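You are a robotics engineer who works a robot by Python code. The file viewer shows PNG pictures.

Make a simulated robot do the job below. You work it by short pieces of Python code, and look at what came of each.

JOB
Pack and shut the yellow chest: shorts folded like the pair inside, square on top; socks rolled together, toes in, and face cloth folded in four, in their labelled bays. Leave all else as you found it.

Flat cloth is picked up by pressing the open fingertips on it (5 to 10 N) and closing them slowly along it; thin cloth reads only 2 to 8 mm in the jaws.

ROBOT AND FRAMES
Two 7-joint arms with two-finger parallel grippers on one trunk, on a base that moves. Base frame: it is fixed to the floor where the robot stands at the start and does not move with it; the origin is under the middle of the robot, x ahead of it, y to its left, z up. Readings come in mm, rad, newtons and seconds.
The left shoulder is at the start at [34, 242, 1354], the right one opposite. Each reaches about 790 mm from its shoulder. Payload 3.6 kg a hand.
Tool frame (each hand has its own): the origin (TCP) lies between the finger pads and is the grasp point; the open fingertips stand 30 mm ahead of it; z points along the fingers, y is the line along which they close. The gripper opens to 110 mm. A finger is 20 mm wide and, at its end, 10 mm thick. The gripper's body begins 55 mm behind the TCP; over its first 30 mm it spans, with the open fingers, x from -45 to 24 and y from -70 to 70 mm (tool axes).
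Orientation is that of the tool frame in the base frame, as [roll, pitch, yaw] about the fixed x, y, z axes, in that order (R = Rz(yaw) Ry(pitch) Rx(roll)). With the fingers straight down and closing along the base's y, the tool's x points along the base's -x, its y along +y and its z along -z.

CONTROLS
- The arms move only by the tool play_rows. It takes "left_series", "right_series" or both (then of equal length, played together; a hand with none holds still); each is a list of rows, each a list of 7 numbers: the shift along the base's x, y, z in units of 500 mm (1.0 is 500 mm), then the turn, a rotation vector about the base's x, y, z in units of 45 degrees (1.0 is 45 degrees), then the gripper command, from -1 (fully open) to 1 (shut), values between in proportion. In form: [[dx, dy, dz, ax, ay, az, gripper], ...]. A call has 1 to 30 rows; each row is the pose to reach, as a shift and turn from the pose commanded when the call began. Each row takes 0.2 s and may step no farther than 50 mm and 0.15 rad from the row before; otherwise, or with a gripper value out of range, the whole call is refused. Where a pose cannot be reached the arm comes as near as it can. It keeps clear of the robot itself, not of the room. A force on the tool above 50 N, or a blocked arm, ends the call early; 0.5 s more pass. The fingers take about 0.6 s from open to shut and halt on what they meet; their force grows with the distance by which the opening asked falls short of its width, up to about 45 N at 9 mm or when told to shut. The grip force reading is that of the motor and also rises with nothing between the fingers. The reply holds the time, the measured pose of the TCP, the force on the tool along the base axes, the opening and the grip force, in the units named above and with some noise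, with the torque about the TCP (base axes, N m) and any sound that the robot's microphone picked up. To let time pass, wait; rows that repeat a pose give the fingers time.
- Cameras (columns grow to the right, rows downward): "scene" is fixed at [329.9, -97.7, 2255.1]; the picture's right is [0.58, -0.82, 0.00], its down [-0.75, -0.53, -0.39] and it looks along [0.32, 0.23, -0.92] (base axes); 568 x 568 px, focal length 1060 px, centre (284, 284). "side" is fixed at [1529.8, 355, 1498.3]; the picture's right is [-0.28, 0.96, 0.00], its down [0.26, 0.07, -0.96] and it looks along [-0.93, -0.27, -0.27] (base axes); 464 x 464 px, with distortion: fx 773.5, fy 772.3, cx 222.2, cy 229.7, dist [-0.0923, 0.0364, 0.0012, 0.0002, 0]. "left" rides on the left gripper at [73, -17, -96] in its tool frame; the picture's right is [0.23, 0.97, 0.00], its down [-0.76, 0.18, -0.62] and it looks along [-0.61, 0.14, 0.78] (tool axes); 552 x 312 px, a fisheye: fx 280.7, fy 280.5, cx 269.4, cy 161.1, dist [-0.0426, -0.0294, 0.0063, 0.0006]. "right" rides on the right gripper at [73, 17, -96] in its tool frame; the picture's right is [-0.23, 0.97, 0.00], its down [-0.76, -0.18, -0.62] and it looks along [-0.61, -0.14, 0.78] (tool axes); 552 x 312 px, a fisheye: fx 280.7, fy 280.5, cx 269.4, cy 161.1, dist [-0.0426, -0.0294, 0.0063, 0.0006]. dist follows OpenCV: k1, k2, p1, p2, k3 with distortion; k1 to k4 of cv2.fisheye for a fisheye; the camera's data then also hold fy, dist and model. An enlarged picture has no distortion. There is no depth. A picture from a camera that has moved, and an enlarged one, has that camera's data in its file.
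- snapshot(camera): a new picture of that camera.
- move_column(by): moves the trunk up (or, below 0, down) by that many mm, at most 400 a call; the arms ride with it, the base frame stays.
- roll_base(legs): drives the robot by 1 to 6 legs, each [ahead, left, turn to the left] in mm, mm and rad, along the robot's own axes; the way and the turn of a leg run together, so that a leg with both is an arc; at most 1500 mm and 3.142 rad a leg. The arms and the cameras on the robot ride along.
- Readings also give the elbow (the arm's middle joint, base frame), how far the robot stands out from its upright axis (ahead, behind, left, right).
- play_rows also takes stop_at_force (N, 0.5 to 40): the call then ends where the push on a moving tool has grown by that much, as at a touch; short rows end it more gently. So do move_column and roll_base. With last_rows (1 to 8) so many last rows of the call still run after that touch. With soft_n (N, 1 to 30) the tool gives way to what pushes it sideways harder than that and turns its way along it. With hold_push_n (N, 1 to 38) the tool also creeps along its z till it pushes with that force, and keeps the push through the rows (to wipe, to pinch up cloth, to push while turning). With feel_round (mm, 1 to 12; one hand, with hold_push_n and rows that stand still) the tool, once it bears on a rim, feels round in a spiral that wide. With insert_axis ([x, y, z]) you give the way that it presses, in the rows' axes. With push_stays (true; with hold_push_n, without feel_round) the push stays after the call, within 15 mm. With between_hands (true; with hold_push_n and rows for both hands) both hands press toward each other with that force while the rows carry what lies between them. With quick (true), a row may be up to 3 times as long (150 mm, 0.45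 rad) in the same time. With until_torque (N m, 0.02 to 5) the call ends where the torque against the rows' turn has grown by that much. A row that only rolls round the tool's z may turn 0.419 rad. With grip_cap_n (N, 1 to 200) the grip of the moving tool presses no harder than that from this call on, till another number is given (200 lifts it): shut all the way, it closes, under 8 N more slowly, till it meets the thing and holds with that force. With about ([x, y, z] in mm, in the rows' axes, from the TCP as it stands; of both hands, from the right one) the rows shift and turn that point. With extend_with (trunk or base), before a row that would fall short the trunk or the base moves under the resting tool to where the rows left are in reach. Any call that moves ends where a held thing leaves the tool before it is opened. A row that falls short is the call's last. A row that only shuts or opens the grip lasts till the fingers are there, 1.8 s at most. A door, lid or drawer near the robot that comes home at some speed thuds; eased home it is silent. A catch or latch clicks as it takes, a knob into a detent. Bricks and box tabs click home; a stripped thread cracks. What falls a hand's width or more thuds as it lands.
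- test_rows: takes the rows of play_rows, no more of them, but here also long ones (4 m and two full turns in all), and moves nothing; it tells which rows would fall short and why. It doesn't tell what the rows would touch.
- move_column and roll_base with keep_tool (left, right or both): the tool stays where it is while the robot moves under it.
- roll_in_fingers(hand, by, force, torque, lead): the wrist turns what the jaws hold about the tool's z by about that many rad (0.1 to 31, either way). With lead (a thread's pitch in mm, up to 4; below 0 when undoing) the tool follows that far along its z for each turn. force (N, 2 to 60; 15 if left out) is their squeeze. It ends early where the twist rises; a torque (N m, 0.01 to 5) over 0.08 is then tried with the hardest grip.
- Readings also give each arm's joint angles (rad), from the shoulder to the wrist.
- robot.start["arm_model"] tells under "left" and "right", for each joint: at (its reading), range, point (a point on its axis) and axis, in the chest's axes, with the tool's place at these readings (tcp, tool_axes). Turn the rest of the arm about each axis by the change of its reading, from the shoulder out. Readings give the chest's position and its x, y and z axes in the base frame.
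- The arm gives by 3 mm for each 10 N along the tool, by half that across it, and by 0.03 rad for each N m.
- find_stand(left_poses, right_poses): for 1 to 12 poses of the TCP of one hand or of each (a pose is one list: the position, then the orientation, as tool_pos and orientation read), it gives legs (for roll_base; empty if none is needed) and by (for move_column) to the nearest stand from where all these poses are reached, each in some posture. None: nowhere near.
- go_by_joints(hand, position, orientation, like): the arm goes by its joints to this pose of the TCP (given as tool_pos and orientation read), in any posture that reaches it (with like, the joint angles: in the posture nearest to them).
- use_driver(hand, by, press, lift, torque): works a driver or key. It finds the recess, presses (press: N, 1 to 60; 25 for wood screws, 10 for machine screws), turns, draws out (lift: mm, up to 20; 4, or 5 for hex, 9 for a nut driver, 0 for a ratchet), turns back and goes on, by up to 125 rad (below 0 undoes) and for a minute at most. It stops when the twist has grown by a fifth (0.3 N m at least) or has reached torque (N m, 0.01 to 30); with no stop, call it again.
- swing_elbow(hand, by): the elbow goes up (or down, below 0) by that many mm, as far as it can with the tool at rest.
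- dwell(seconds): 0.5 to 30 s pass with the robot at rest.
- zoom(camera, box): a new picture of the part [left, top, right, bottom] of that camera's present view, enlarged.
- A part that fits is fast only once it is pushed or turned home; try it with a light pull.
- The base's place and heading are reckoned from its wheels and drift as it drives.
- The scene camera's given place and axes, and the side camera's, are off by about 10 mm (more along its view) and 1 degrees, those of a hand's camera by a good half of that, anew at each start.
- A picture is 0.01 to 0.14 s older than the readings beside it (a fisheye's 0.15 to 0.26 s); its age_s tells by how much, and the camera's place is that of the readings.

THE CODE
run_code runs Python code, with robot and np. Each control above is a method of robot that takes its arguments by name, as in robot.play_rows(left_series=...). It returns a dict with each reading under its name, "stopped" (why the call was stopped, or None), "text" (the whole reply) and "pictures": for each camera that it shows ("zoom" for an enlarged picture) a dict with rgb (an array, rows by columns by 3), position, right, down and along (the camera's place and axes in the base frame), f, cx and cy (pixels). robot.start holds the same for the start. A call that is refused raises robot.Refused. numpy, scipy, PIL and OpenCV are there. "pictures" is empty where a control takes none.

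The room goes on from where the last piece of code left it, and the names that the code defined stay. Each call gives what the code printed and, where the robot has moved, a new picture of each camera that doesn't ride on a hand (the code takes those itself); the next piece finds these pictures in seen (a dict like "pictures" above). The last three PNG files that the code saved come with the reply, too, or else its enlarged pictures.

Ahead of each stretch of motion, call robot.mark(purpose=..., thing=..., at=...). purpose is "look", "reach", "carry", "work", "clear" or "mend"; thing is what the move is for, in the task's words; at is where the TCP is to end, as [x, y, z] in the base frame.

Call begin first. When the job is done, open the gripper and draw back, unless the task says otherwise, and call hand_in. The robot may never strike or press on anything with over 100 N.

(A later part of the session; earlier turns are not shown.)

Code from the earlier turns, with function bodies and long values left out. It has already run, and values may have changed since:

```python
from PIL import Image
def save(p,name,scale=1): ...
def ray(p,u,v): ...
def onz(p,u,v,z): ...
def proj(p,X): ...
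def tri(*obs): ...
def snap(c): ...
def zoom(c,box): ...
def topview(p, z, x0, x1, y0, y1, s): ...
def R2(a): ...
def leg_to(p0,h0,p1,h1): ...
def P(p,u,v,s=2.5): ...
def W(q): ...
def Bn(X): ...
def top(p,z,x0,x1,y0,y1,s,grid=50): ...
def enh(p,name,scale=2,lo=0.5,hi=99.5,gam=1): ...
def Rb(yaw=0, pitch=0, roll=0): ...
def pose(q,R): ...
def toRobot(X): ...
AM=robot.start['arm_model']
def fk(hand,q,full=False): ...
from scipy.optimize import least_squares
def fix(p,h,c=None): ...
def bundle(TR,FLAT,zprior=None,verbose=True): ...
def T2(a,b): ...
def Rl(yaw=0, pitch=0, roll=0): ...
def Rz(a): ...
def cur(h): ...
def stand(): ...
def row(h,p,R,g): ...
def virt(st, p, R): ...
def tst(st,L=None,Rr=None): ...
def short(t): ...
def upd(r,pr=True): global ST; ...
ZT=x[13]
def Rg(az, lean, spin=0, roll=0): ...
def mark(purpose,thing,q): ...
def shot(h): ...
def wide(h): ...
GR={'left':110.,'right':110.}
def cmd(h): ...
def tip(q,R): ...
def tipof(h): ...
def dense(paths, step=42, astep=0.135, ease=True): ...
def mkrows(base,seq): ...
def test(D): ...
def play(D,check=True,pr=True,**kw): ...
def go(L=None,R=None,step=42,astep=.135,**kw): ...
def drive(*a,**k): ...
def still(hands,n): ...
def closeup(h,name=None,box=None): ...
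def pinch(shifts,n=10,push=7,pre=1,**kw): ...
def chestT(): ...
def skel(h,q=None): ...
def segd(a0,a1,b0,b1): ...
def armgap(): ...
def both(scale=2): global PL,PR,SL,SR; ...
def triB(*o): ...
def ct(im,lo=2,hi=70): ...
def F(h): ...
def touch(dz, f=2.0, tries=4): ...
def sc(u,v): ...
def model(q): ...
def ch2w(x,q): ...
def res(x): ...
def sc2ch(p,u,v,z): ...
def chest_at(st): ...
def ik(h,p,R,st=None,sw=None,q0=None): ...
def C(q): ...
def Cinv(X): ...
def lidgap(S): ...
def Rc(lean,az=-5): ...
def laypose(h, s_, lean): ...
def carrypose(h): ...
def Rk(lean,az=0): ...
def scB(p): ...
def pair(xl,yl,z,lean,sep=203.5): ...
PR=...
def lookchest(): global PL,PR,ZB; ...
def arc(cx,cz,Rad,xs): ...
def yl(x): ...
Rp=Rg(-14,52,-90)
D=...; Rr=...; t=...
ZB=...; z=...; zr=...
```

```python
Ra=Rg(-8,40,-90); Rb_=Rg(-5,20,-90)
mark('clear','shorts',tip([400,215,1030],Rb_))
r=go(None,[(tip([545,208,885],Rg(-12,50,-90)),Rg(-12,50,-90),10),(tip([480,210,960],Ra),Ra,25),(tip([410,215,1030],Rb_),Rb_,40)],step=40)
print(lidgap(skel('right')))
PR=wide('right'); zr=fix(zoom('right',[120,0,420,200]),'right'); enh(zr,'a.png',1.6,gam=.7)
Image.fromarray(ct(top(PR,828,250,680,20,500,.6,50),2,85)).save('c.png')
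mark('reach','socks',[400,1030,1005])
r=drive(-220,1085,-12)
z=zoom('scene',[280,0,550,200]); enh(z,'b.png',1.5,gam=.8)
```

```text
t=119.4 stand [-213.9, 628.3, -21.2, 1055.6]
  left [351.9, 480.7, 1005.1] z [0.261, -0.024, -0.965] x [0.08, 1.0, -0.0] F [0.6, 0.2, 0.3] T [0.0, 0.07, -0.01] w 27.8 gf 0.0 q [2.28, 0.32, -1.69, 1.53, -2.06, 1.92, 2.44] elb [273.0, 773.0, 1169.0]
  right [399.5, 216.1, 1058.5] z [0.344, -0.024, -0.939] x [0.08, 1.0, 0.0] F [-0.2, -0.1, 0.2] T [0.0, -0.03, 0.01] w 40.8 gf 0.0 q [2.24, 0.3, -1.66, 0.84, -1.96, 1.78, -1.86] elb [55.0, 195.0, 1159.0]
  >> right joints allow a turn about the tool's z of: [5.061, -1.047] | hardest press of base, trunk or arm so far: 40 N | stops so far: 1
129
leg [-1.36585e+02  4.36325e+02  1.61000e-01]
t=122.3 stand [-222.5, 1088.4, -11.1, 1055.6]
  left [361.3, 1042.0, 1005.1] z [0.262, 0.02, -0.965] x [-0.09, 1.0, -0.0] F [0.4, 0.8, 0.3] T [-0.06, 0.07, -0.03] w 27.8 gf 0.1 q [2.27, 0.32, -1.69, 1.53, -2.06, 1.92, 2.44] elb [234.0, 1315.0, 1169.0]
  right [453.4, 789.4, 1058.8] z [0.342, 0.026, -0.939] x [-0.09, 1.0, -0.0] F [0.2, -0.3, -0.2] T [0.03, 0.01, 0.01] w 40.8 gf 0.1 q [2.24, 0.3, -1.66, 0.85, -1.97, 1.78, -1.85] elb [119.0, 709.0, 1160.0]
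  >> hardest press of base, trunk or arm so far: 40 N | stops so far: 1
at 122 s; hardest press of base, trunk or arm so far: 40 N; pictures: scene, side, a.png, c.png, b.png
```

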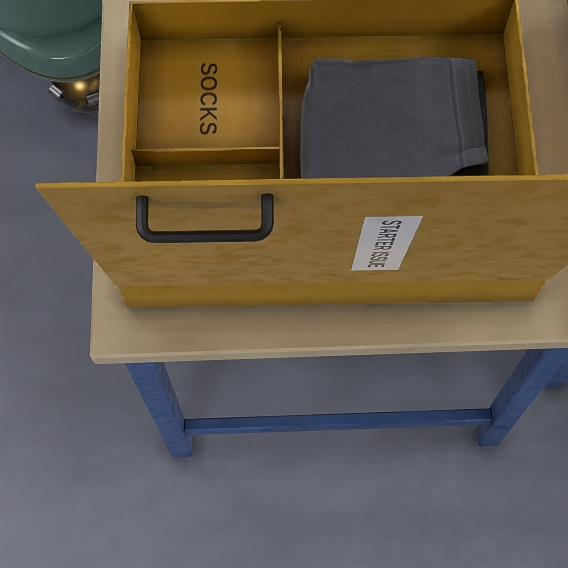

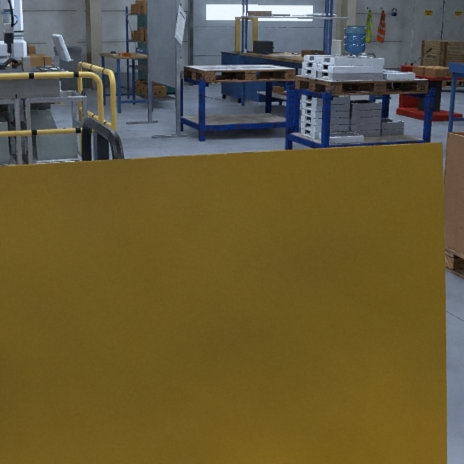

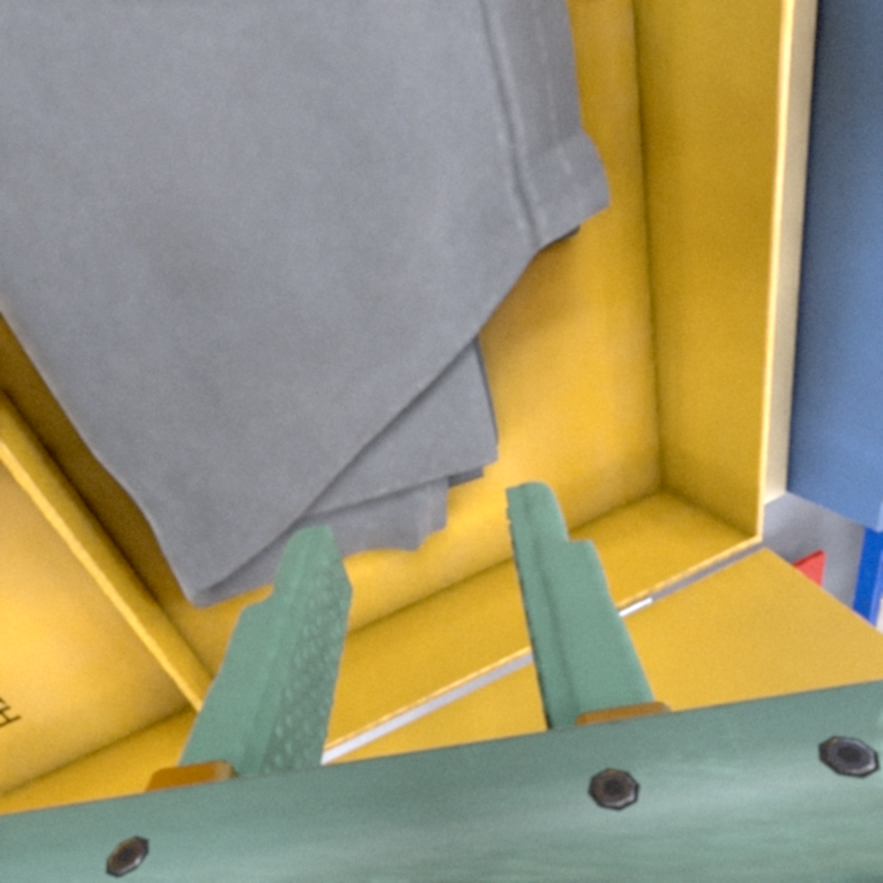

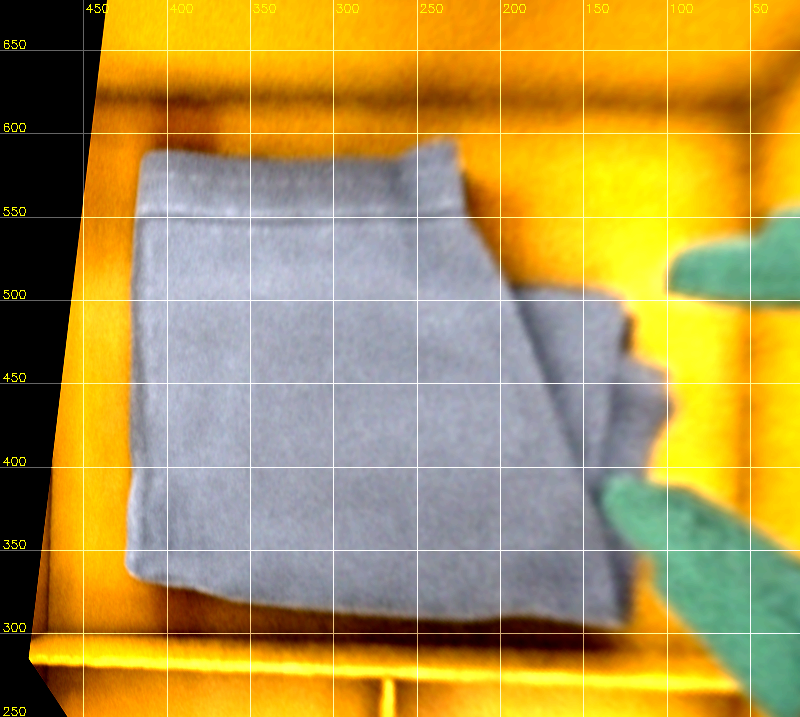

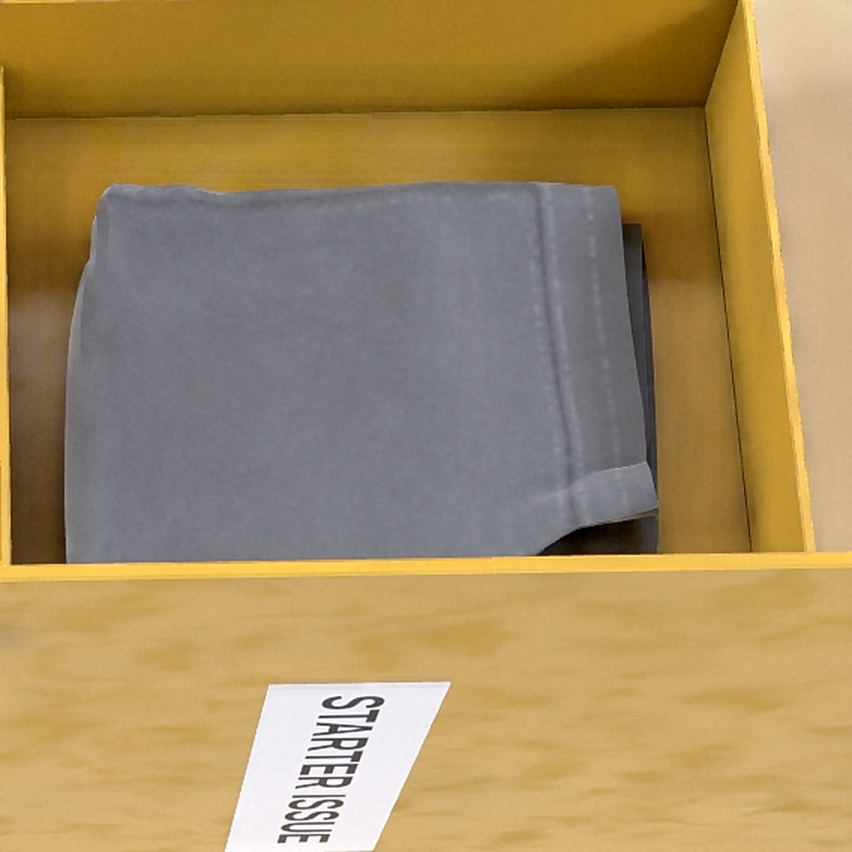

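```python
RS=Rl(-60)
mark('reach','far sock, toe',tip([510,1300,880],RS))
r=go([(tip([430,1190,960],Rl(-75,6)),Rl(-75,6),36),(tip([505,1298,885],RS),RS,44)],None,step=45)
if r:
    PL=wide('left'); SL=shot('left'); save(SL,'left.png',2)
    save(PL,'w.png',1.5)
    Image.fromarray(top(PL,ZT+3,250,780,1200,1700,.6,50)).save('a.png')
```

```text
t=124.6 stand [-222.5, 1087.9, -11.1, 1055.7]
  left [505.3, 1297.0, 914.4] z [-0.004, -0.0, -1.0] x [-0.5, 0.87, 0.0] F [0.2, 0.5, 0.1] T [-0.07, 0.02, 0.01] w 42.7 gf 0.0 q [2.07, 0.62, -1.83, 0.92, -1.97, 1.91, 1.96] elb [237.0, 1404.0, 1100.0]
  right [453.5, 787.8, 1058.5] z [0.344, 0.028, -0.938] x [-0.09, 1.0, -0.0] F [0.1, 0.0, -0.4] T [0.0, 0.0, 0.0] w 40.8 gf 0.1 q [2.24, 0.3, -1.66, 0.85, -1.96, 1.78, -1.85] elb [118.0, 708.0, 1160.0]
  >> left joints allow a turn about the tool's z of: [4.887, -1.047] | hardest press of base, trunk or arm so far: 40 N | stops so far: 1
at 125 s; hardest press of base, trunk or arm so far: 40 N; pictures: scene, side, left.png, w.png, a.png
```

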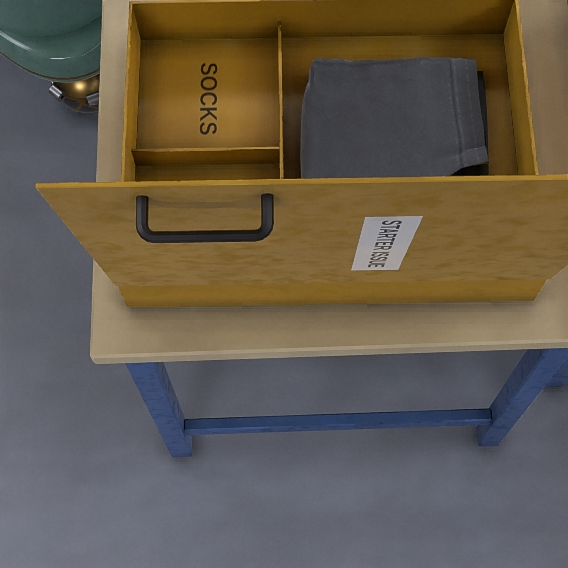

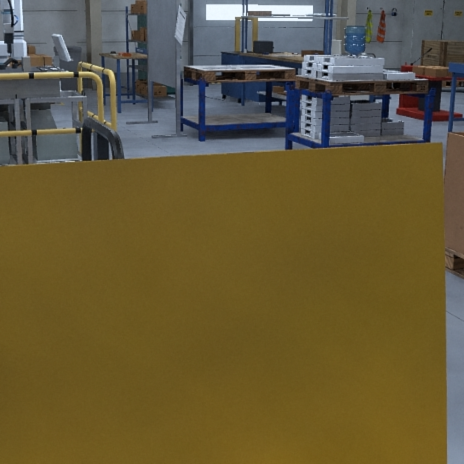

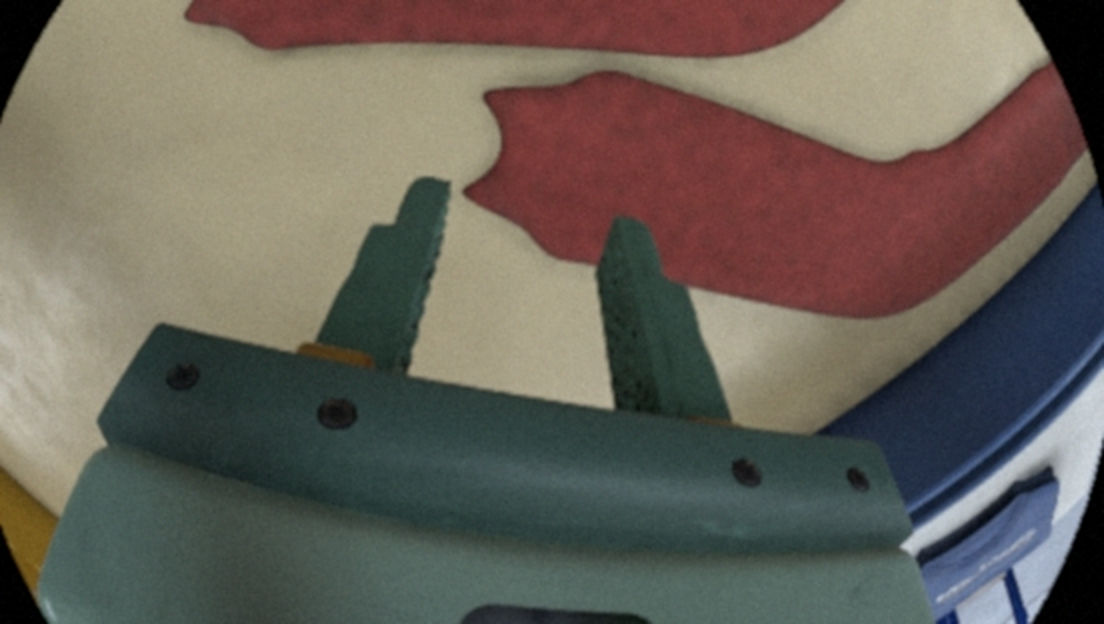

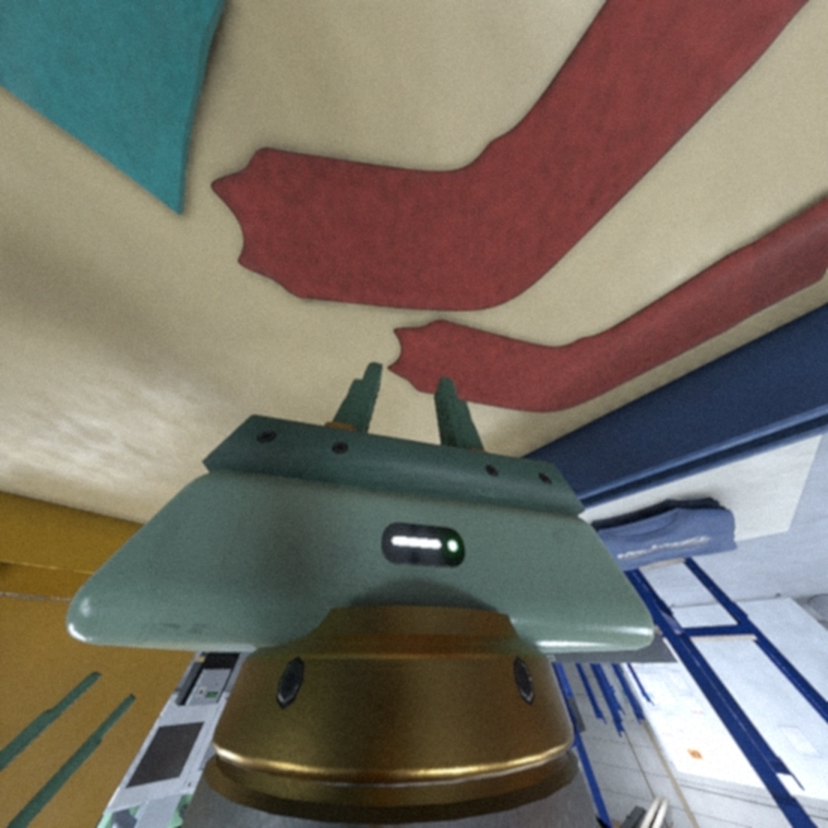

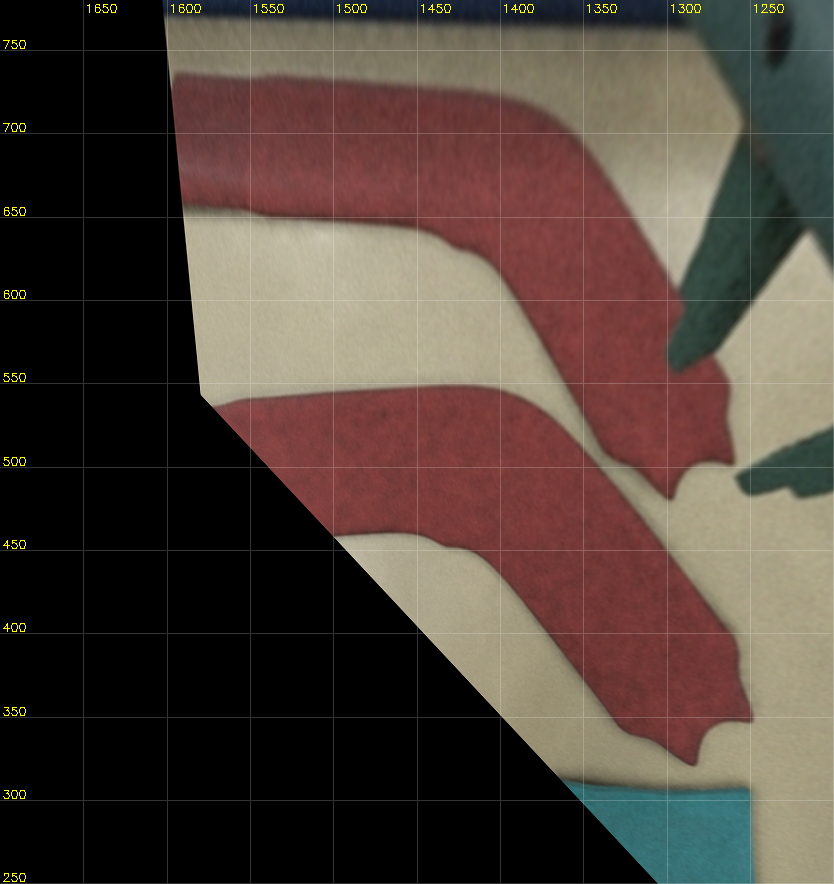

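```python
RS=Rl(-61)
mark('reach','far sock, toe',tip([526,1299,808],RS))
r=go([(tip([524,1298.5,840],RS),RS,40),(tip([526,1299,812],RS),RS,40)],None,step=25)
if r:
    mark('work','far sock, pinch the toe',tip([526,1299,806],RS))
    r=pinch({'left':[0,0,0]},n=9,push=7,pre=5)
    print(tipof('left'))
    zl=closeup('left'); enh(zl,'a.png',1.5)
```

```text
t=126.0 stand [-222.4, 1087.8, -11.1, 1055.6]
  left [526.2, 1297.7, 842.0] z [-0.001, -0.001, -1.0] x [-0.48, 0.88, 0.0] F [0.4, 0.6, 0.0] T [-0.08, 0.04, 0.01] w 39.7 gf 0.1 q [1.91, 0.54, -1.79, 0.74, -1.94, 1.77, 1.91] elb [249.0, 1378.0, 1057.0]
  right [453.6, 787.6, 1058.4] z [0.342, 0.028, -0.939] x [-0.09, 1.0, -0.0] F [0.5, -0.1, -0.5] T [0.01, 0.04, 0.01] w 40.8 gf 0.1 q [2.24, 0.3, -1.66, 0.85, -1.96, 1.78, -1.85] elb [118.0, 708.0, 1160.0]
  >> left joints allow a turn about the tool's z of: [4.887, -1.047] | hardest press of base, trunk or arm so far: 40 N | stops so far: 1
t=139.9 stand [-222.4, 1087.8, -11.1, 1055.7]
  left [526.1, 1296.9, 833.7] z [0.006, -0.002, -1.0] x [-0.49, 0.87, -0.0] F [0.1, 0.2, 6.9] T [-0.04, -0.01, -0.01] w 3.5 gf 14.9 q [1.89, 0.54, -1.78, 0.74, -1.94, 1.74, 1.93] elb [248.0, 1379.0, 1052.0]
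  right [452.9, 787.5, 1058.7] z [0.344, 0.028, -0.938] x [-0.09, 1.0, -0.0] F [0.4, -0.2, -1.0] T [0.02, -0.0, 0.02] w 40.8 gf 0.2 q [2.24, 0.3, -1.66, 0.85, -1.96, 1.78, -1.85] elb [118.0, 708.0, 1160.0]
  >> left joints allow a turn about the tool's z of: [4.887, -1.047] | hardest press of base, trunk or arm so far: 40 N | stops so far: 1
[ 526.28678983 1296.84455812  803.70069138]
at 140 s; hardest press of base, trunk or arm so far: 40 N; pictures: scene, side, a.png
```

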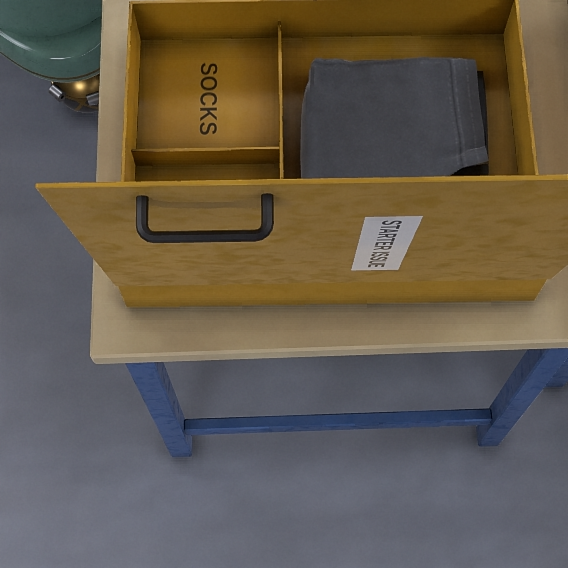

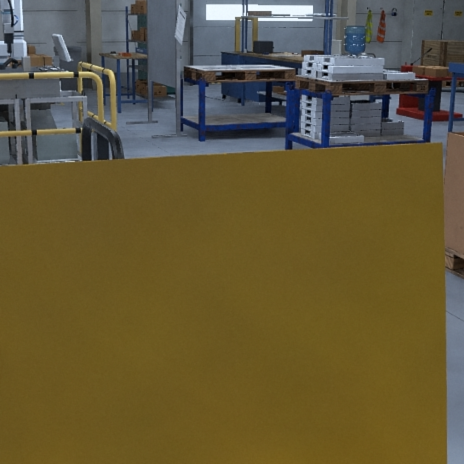

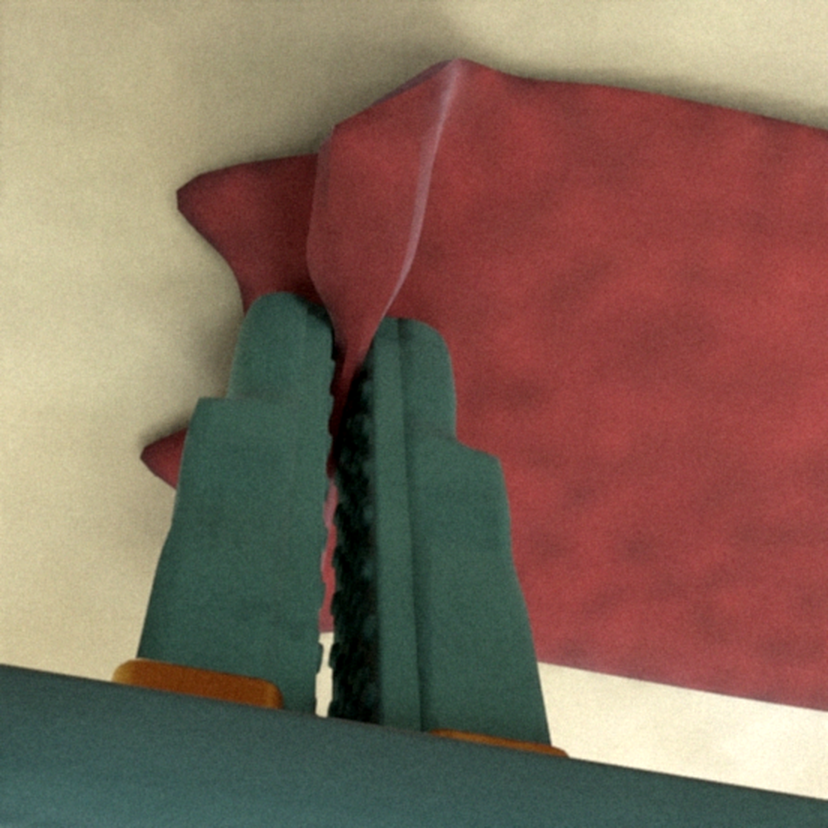

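```python
RS2=Rl(-54)
L=[(tip([524,1297,850],RS),RS,0),(tip([490,1310,950],RS),RS,0),(tip([440,1330,960],RS2),RS2,0),(tip([400,1316,880],RS2),RS2,0),(tip([384,1306.5,826],RS2),RS2,0)]
mark('carry','far sock onto the near sock',L[-1][0])
r=go(L,None,step=24)
if r:
    PL=wide('left'); SL=shot('left'); save(SL,'left.png',2); save(PL,'w.png',1.5)
    Image.fromarray(top(PL,ZT+4,250,780,1200,1700,.6,50)).save('a.png')
```

```text
t=144.2 stand [-222.4, 1087.8, -11.1, 1055.6]
  left [384.4, 1308.4, 852.4] z [-0.004, 0.003, -1.0] x [-0.58, 0.81, 0.0] F [0.1, 0.7, -0.1] T [-0.09, 0.0, 0.0] w 3.5 gf 15.0 q [1.99, 1.01, -1.77, 1.7, -2.07, 1.78, 2.51] elb [179.0, 1509.0, 1069.0]
  right [453.6, 787.8, 1058.3] z [0.342, 0.028, -0.939] x [-0.09, 1.0, -0.0] F [0.7, 0.2, -0.6] T [-0.04, 0.07, -0.01] w 40.8 gf 0.1 q [2.24, 0.3, -1.66, 0.85, -1.96, 1.78, -1.85] elb [118.0, 708.0, 1160.0]
  >> left joints allow a turn about the tool's z of: [5.585, -0.524] | hardest press of base, trunk or arm so far: 40 N | stops so far: 1
at 144 s; hardest press of base, trunk or arm so far: 40 N; pictures: scene, side, left.png, w.png, a.png
```

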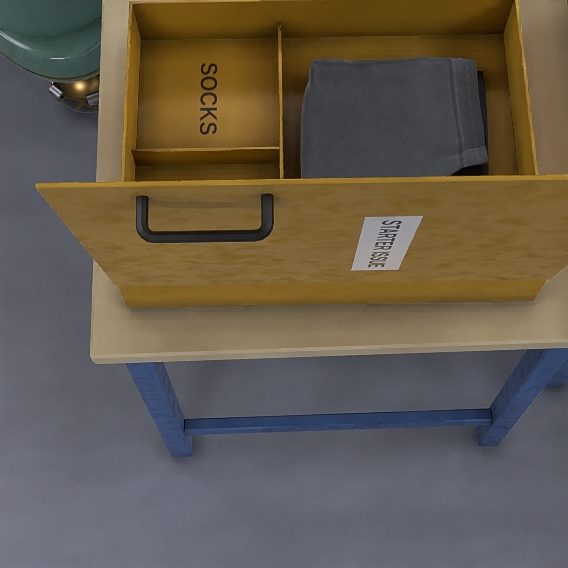

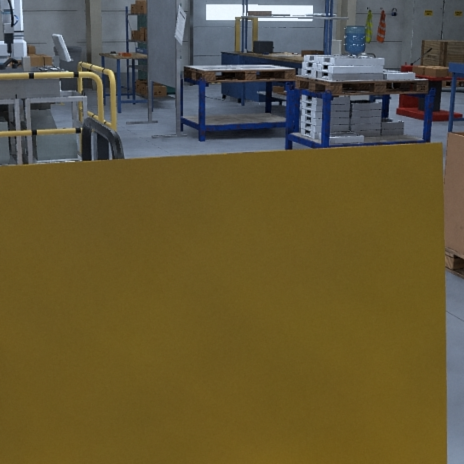

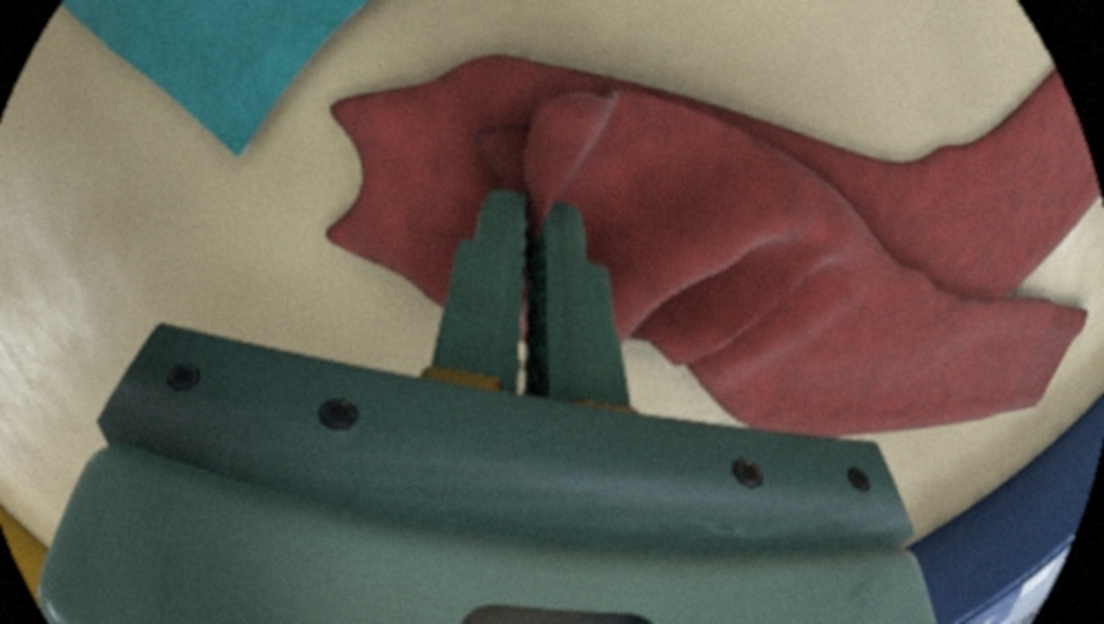

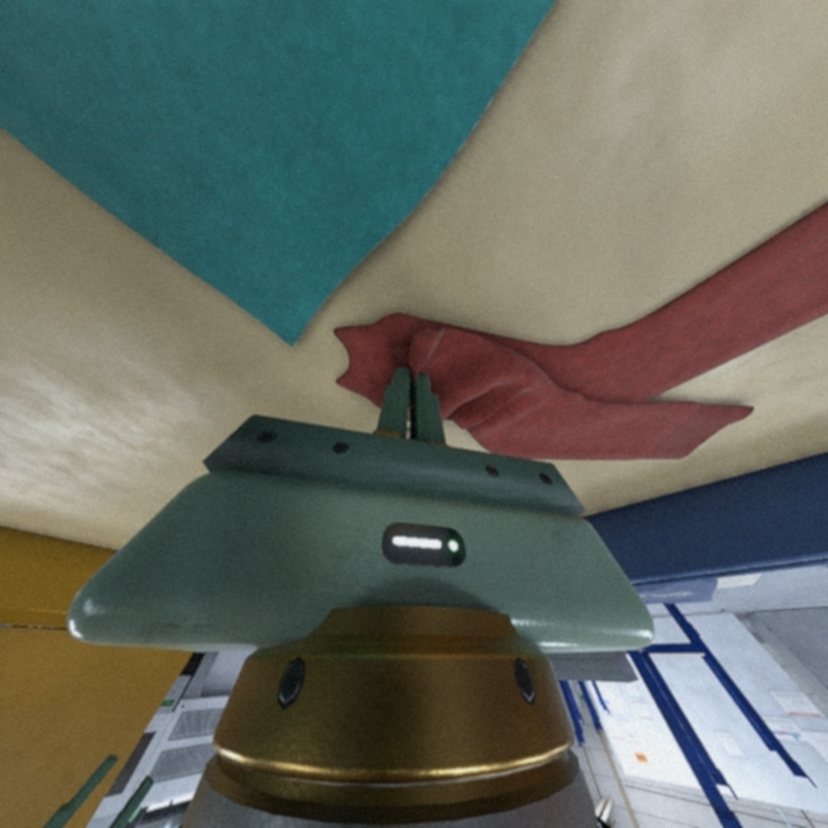

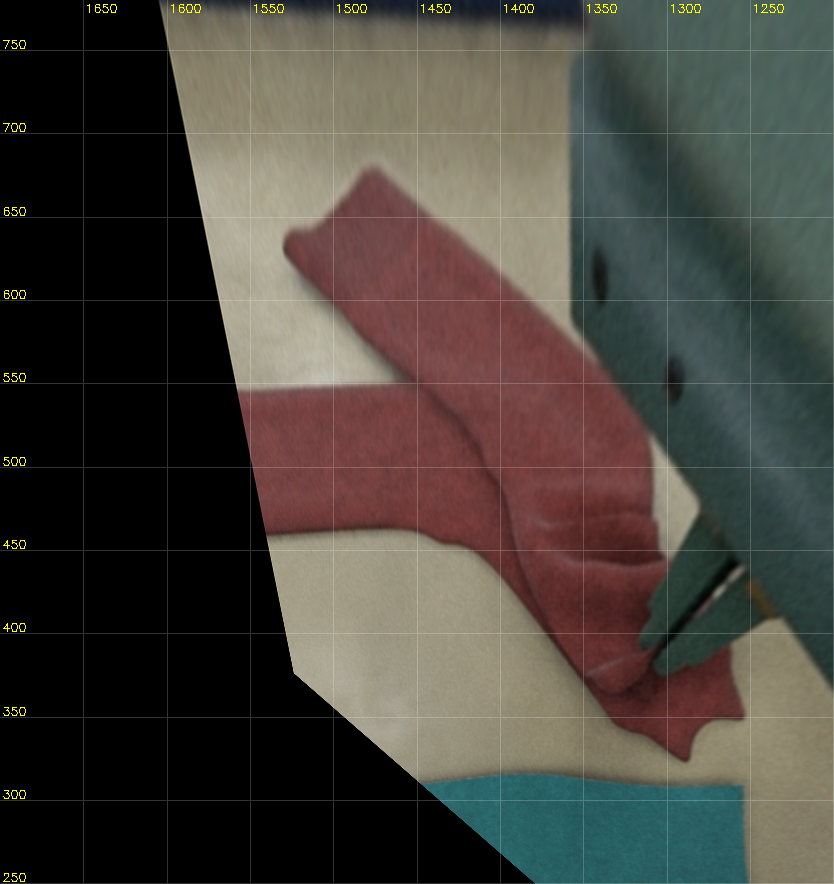

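```python
u=np.array([np.cos(np.radians(36)),np.sin(np.radians(36)),0]); c0=np.array([382.5,1306.,0])
seq=[(tip(c0-2*u+[0,0,817],RS2),RS2,0),(tip(c0+[0,0,811],RS2),RS2,0),(tip(c0+[0,0,808.5],RS2),RS2,0)]
mark('carry','far sock onto the near sock',seq[-1][0])
r=play({'left':seq}); print(tipof('left'))
p,R=cmd('left'); dz=0 if F('left')[2]>1.5 else -1.2
seq=[(p-u*(w-3.5)/2+[0,0,dz],R,w) for w in (9,16,23,30,36,42,42)]
r=play({'left':seq},check=False); print(tipof('left'))
zl=fix(zoom('left',[140,10,400,220]),'left'); enh(zl,'a.png',1.5)
```

```text
t=145.1 stand [-222.4, 1087.8, -11.1, 1055.8]
  left [382.6, 1307.0, 836.9] z [-0.003, 0.002, -1.0] x [-0.58, 0.81, 0.0] F [-0.8, 1.3, 4.4] T [-0.05, -0.02, 0.0] w 3.5 gf 15.1 q [1.95, 1.01, -1.76, 1.71, -2.08, 1.74, 2.54] elb [179.0, 1509.0, 1062.0]
  right [453.0, 787.7, 1058.8] z [0.344, 0.028, -0.938] x [-0.09, 1.0, -0.0] F [0.5, 0.2, -0.9] T [-0.03, 0.03, -0.01] w 40.8 gf 0.1 q [2.24, 0.3, -1.66, 0.85, -1.96, 1.78, -1.85] elb [118.0, 708.0, 1160.0]
  >> left joints allow a turn about the tool's z of: [5.585, -0.524] | hardest press of base, trunk or arm so far: 40 N | stops so far: 1
[ 382.54366011 1307.00198042  806.90017305]
t=147.0 stand [-222.4, 1087.8, -11.1, 1055.2]
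  left [367.6, 1296.7, 836.9] z [-0.001, 0.002, -1.0] x [-0.59, 0.81, 0.0] F [1.3, 0.6, 4.2] T [-0.01, -0.08, -0.01] w 42.7 gf 0.1 q [1.98, 1.02, -1.79, 1.78, -2.07, 1.73, 2.61] elb [177.0, 1511.0, 1065.0]
  right [453.3, 787.7, 1058.5] z [0.344, 0.028, -0.938] x [-0.09, 1.0, -0.0] F [0.6, 0.3, -0.8] T [-0.02, 0.04, -0.01] w 40.8 gf 0.1 q [2.24, 0.3, -1.66, 0.85, -1.96, 1.79, -1.85] elb [119.0, 708.0, 1159.0]
  >> left joints allow a turn about the tool's z of: [5.585, -0.349] | hardest press of base, trunk or arm so far: 40 N | stops so far: 1
[ 367.61911762 1296.78008318  806.90006527]
at 147 s; hardest press of base, trunk or arm so far: 40 N; pictures: scene, side, a.png
```

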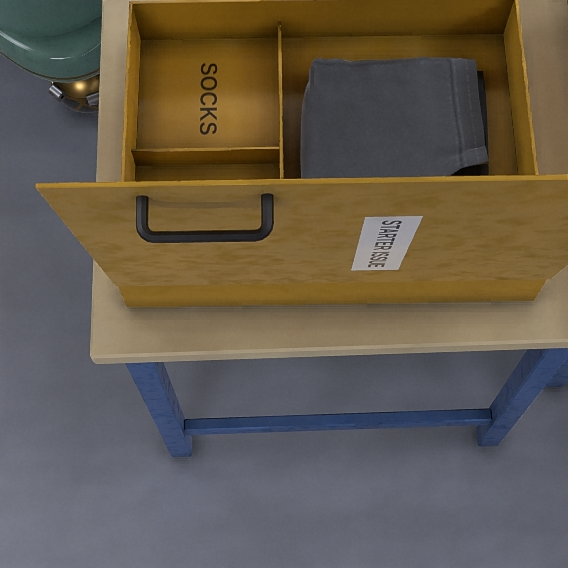

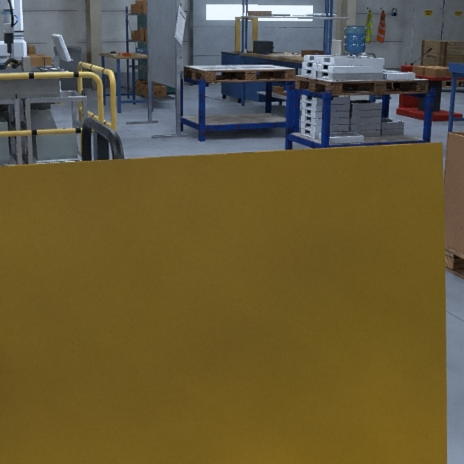

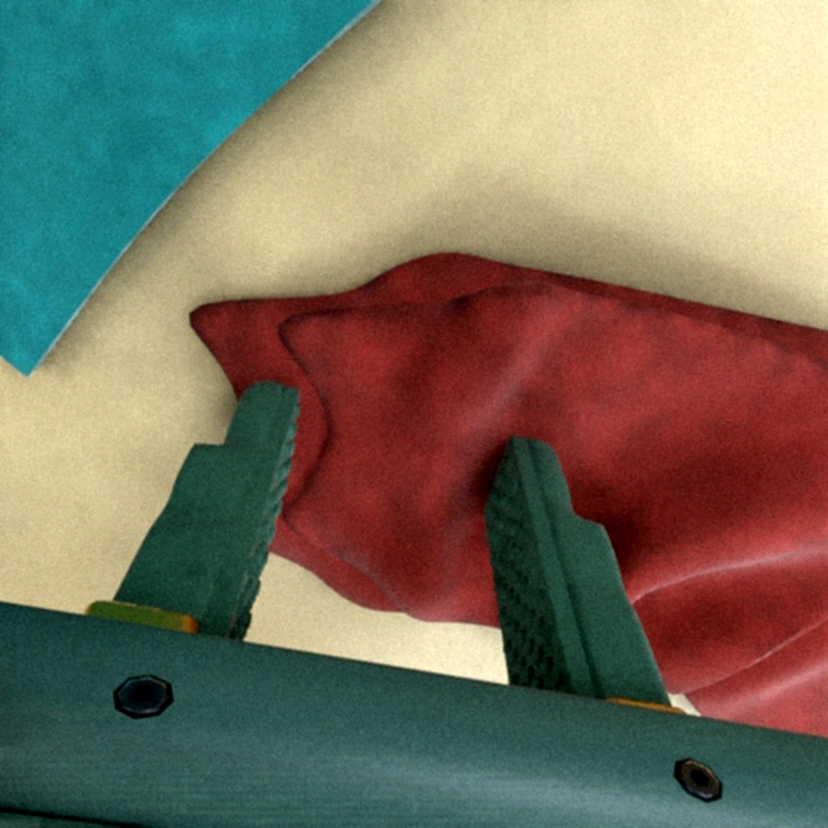

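```python
p,R=cmd('left')
mark('work','socks, pinch both toes',p+17*u)
r=play({'left':[(p+[0,0,5],R,42),(p+9*u+[0,0,7],R,42),(p+17*u+[0,0,5],R,42),(p+17*u+[0,0,1],R,42)]},pr=False)
def pinch(shifts,ws,push=7,pre=3,**kw):
    D={}
    for h,sh in shifts.items():
        p,R=cmd(h); w0=GR[h]; sh=np.array(sh,float)
        D[h]=[(p,R,w0)]*pre+[(p+sh*(1-w/w0),R,w) for w in ws]
    return play(D,check=False,hold_push_n=push,**kw)
r=pinch({'left':[0,0,0]},[36,30,24,18,12,0,0],push=8,pre=4)
print(tipof('left'))
zl=fix(zoom('left',[140,10,400,220]),'left'); enh(zl,'a.png',1.5)
```

```text
t=151.2 stand [-222.4, 1087.8, -11.1, 1055.2]
  left [381.5, 1305.8, 836.4] z [-0.003, -0.002, -1.0] x [-0.59, 0.81, -0.0] F [0.3, 1.5, 9.1] T [-0.05, -0.04, -0.04] w 5.4 gf 44.9 q [1.97, 1.02, -1.78, 1.71, -2.06, 1.73, 2.55] elb [178.0, 1509.0, 1063.0]
  right [453.1, 787.6, 1058.5] z [0.344, 0.028, -0.938] x [-0.09, 1.0, -0.0] F [0.5, -0.5, -0.5] T [0.07, 0.02, 0.02] w 40.8 gf 0.1 q [2.24, 0.3, -1.66, 0.85, -1.96, 1.79, -1.85] elb [118.0, 708.0, 1159.0]
  >> left joints allow a turn about the tool's z of: [5.585, -0.524] | hardest press of base, trunk or arm so far: 40 N | stops so far: 1
[ 381.44440802 1305.71744372  806.40019361]
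at 151 s; hardest press of base, trunk or arm so far: 40 N; pictures: scene, side, a.png
```

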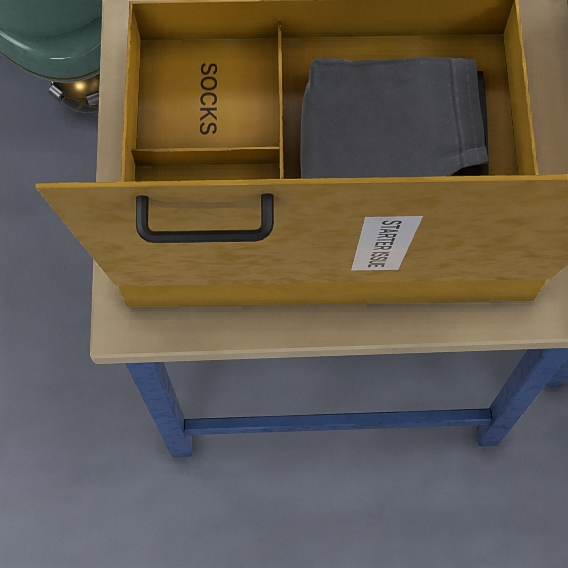

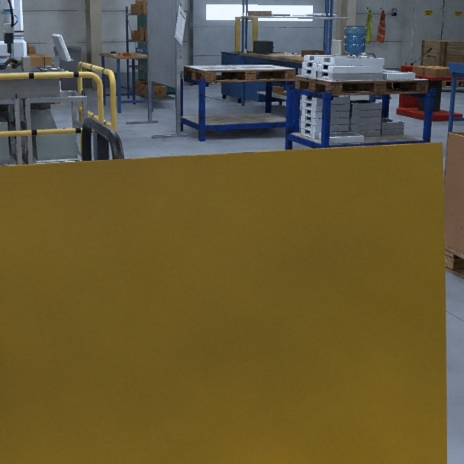

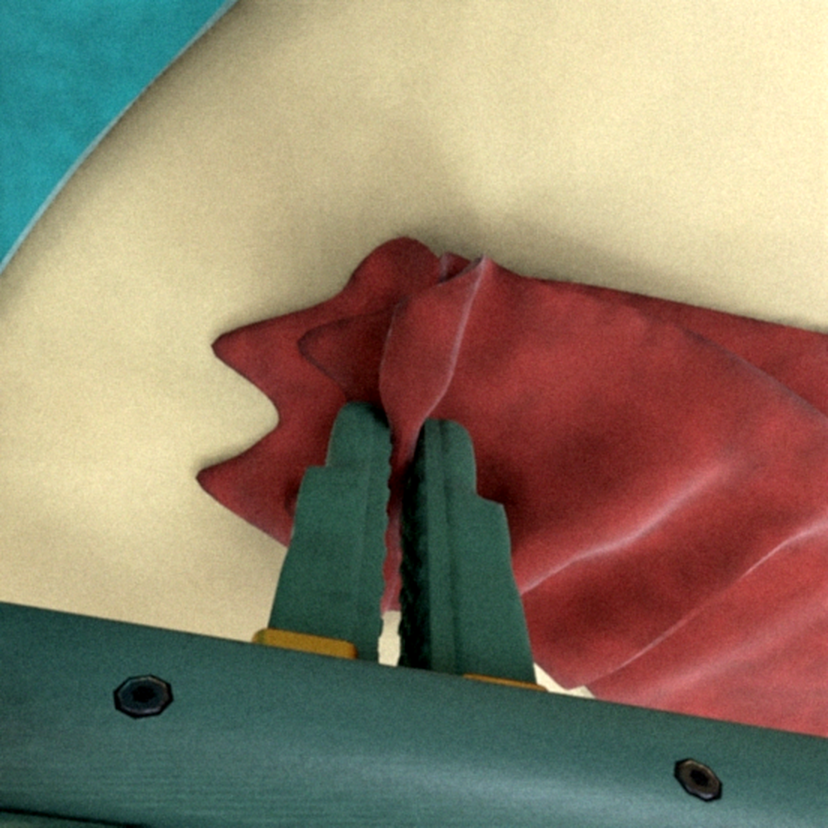

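```python
def fkB(h,q):
    c,A=chestT(); p,R,pts,axs=fk(h,q,True); return A@p+c,A@R,pts@A.T+c
def straight(tp,el,q5=-2.75,q7=-2.9,q0=None):
    rg=np.array(AM['right']['range'])[:4]
    def res(a):
        p,R,_=fkB('right',[*a,q5,0,q7]); return np.r_[p+30*R[:,2]-tp,300*(np.arcsin(R[2,2])-np.radians(el))]
    s=least_squares(res,[2.1,.3,-1.6,1.2] if q0 is None else q0[:4],bounds=(rg[:,0]+.03,rg[:,1]-.03)); q=np.r_[s.x,q5,0,q7]
    p,R,pts=fkB('right',q); return q,p,R,pts,np.linalg.norm(s.fun)
for tp in [(380,1130,1150),(380,1180,1150),(330,1150,1150),(420,1100,1150),(380,1130,1060)]:
    for el in (0,-8,-15):
        q,p,R,pts,e=straight(np.array(tp,float),el)
        print(tp,el,q[:4].round(2),'az',np.degrees(np.arctan2(R[1,2],R[0,2])).round(),'toolx',R[:,0].round(2),'elb',pts[3].round(),'err',round(e,1))
```

```text
(380, 1130, 1150) 0 [ 2.18  0.35 -1.66  1.64] az 62.0 toolx [ 0.84 -0.44 -0.33] elb [ 118.  694. 1141.] err 0.0
(380, 1130, 1150) -8 [ 2.43  0.3  -1.88  1.64] az 59.0 toolx [ 0.84 -0.53 -0.1 ] elb [  96.  712. 1206.] err 0.0
(380, 1130, 1150) -15 [ 2.66  0.2  -2.07  1.64] az 53.0 toolx [ 0.81 -0.56  0.14] elb [  66.  745. 1262.] err 0.0
(380, 1180, 1150) 0 [ 2.17  0.21 -1.65  1.54] az 64.0 toolx [ 0.85 -0.41 -0.33] elb [ 135.  734. 1141.] err 0.0
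(380, 1180, 1150) -8 [ 2.41  0.16 -1.85  1.54] az 61.0 toolx [ 0.86 -0.5  -0.08] elb [ 111.  751. 1206.] err 0.0
(380, 1180, 1150) -15 [ 2.65  0.07 -2.05  1.54] az 55.0 toolx [ 0.83 -0.52  0.19] elb [  78.  786. 1261.] err 0.0
(330, 1150, 1150) 0 [ 2.18  0.36 -1.63  1.76] az 68.0 toolx [ 0.88 -0.35 -0.33] elb [ 116.  689. 1141.] err 0.0
(330, 1150, 1150) -8 [ 2.43  0.33 -1.82  1.76] az 65.0 toolx [ 0.89 -0.44 -0.12] elb [  92.  704. 1206.] err 0.0
(330, 1150, 1150) -15 [ 2.66  0.25 -2.    1.76] az 60.0 toolx [ 0.87 -0.48  0.11] elb [  60.  733. 1262.] err 0.0
(420, 1100, 1150) 0 [ 2.18  0.35 -1.69  1.56] az 57.0 toolx [ 0.79 -0.52 -0.33] elb [ 117.  691. 1141.] err 0.0
(420, 1100, 1150) -8 [ 2.43  0.3  -1.93  1.56] az 53.0 toolx [ 0.79 -0.61 -0.09] elb [  96.  712. 1206.] err 0.0
(420, 1100, 1150) -15 [ 2.66  0.19 -2.14  1.56] az 47.0 toolx [ 0.75 -0.63  0.18] elb [  68.  749. 1261.] err 0.0
(380, 1130, 1060) 0 [ 1.9   0.36 -1.58  1.67] az 64.0 toolx [ 0.74 -0.36 -0.57] elb [ 130.  687. 1059.] err 0.0
(380, 1130, 1060) -8 [ 2.13  0.34 -1.78  1.67] az 63.0 toolx [ 0.8  -0.47 -0.38] elb [ 124.  695. 1124.] err 0.0
(380, 1130, 1060) -15 [ 2.33  0.28 -1.95  1.67] az 60.0 toolx [ 0.83 -0.53 -0.19] elb [ 112.  714. 1179.] err 0.0
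at 151 s; hardest press of base, trunk or arm so far: 40 N; pictures: none, as the robot has not moved
```

```python
SP=np.array([360.,1170,1138])
QA,pA,RA,ptsA,e=straight(SP,-8,2.78,2.92); AX=RA[:,2]; AZ=np.degrees(np.arctan2(AX[1],AX[0]))
print(QA.round(2),AZ,RA.round(2),e)
side=np.cross([0,0,1],AX); side/=np.linalg.norm(side); up=np.cross(AX,side)
RT=np.column_stack([AX,np.cross(-up,AX),-up]); print(RT.round(2),np.linalg.det(RT))
TT=SP-15*AX+27*up
L=[(tip([390,1312,850],RS2),RS2,0),(tip([430,1320,980],Rl(-62)),Rl(-62),0),(tip([410,1270,1110],Rl(-90)),Rl(-90),0),(tip(TT+[8,30,14],RT),RT,0),(tip(TT,RT),RT,0)]
mark('carry','socks',L[-1][0])
r=go(L,None,step=28)
if r:
    robot.dwell(seconds=.8); print(tipof('left'),TT,armgap()); both()
```

```text
[ 2.37  0.23 -1.82  1.63  2.78  0.    2.92] 63.33357264348024 [[ 0.48  0.76  0.44]
 [-0.1  -0.45  0.88]
 [ 0.87 -0.47 -0.14]] 1.1368683772161603e-13
[[ 0.44  0.89 -0.06]
 [ 0.88 -0.45 -0.12]
 [-0.14  0.   -0.99]] 0.9998939370190629
t=155.3 stand [-222.4, 1087.8, -11.1, 1055.1]
  left [356.6, 1163.9, 1192.6] z [-0.058, -0.119, -0.991] x [0.44, 0.89, -0.13] F [-0.5, 0.7, -0.1] T [-0.09, -0.06, 0.13] w 5.1 gf 45.1 q [2.65, 0.43, -1.86, 1.05, -1.81, 2.48, 1.02] elb [175.0, 1362.0, 1253.0]
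  right [453.7, 787.9, 1058.3] z [0.342, 0.028, -0.939] x [-0.09, 1.0, -0.0] F [0.2, -0.5, -0.5] T [0.09, -0.0, 0.02] w 40.8 gf 0.1 q [2.24, 0.3, -1.66, 0.85, -1.96, 1.79, -1.85] elb [118.0, 708.0, 1159.0]
  >> left joints allow a turn about the tool's z of: [4.014, -2.094] | hardest press of base, trunk or arm so far: 40 N | stops so far: 1
[ 354.81727169 1160.33195228 1162.86498182] [ 355.02019011 1160.08428    1166.82411138] 382.2089322378848
at 160 s; hardest press of base, trunk or arm so far: 40 N; pictures: scene, side, w.png, left.png, right.png
```

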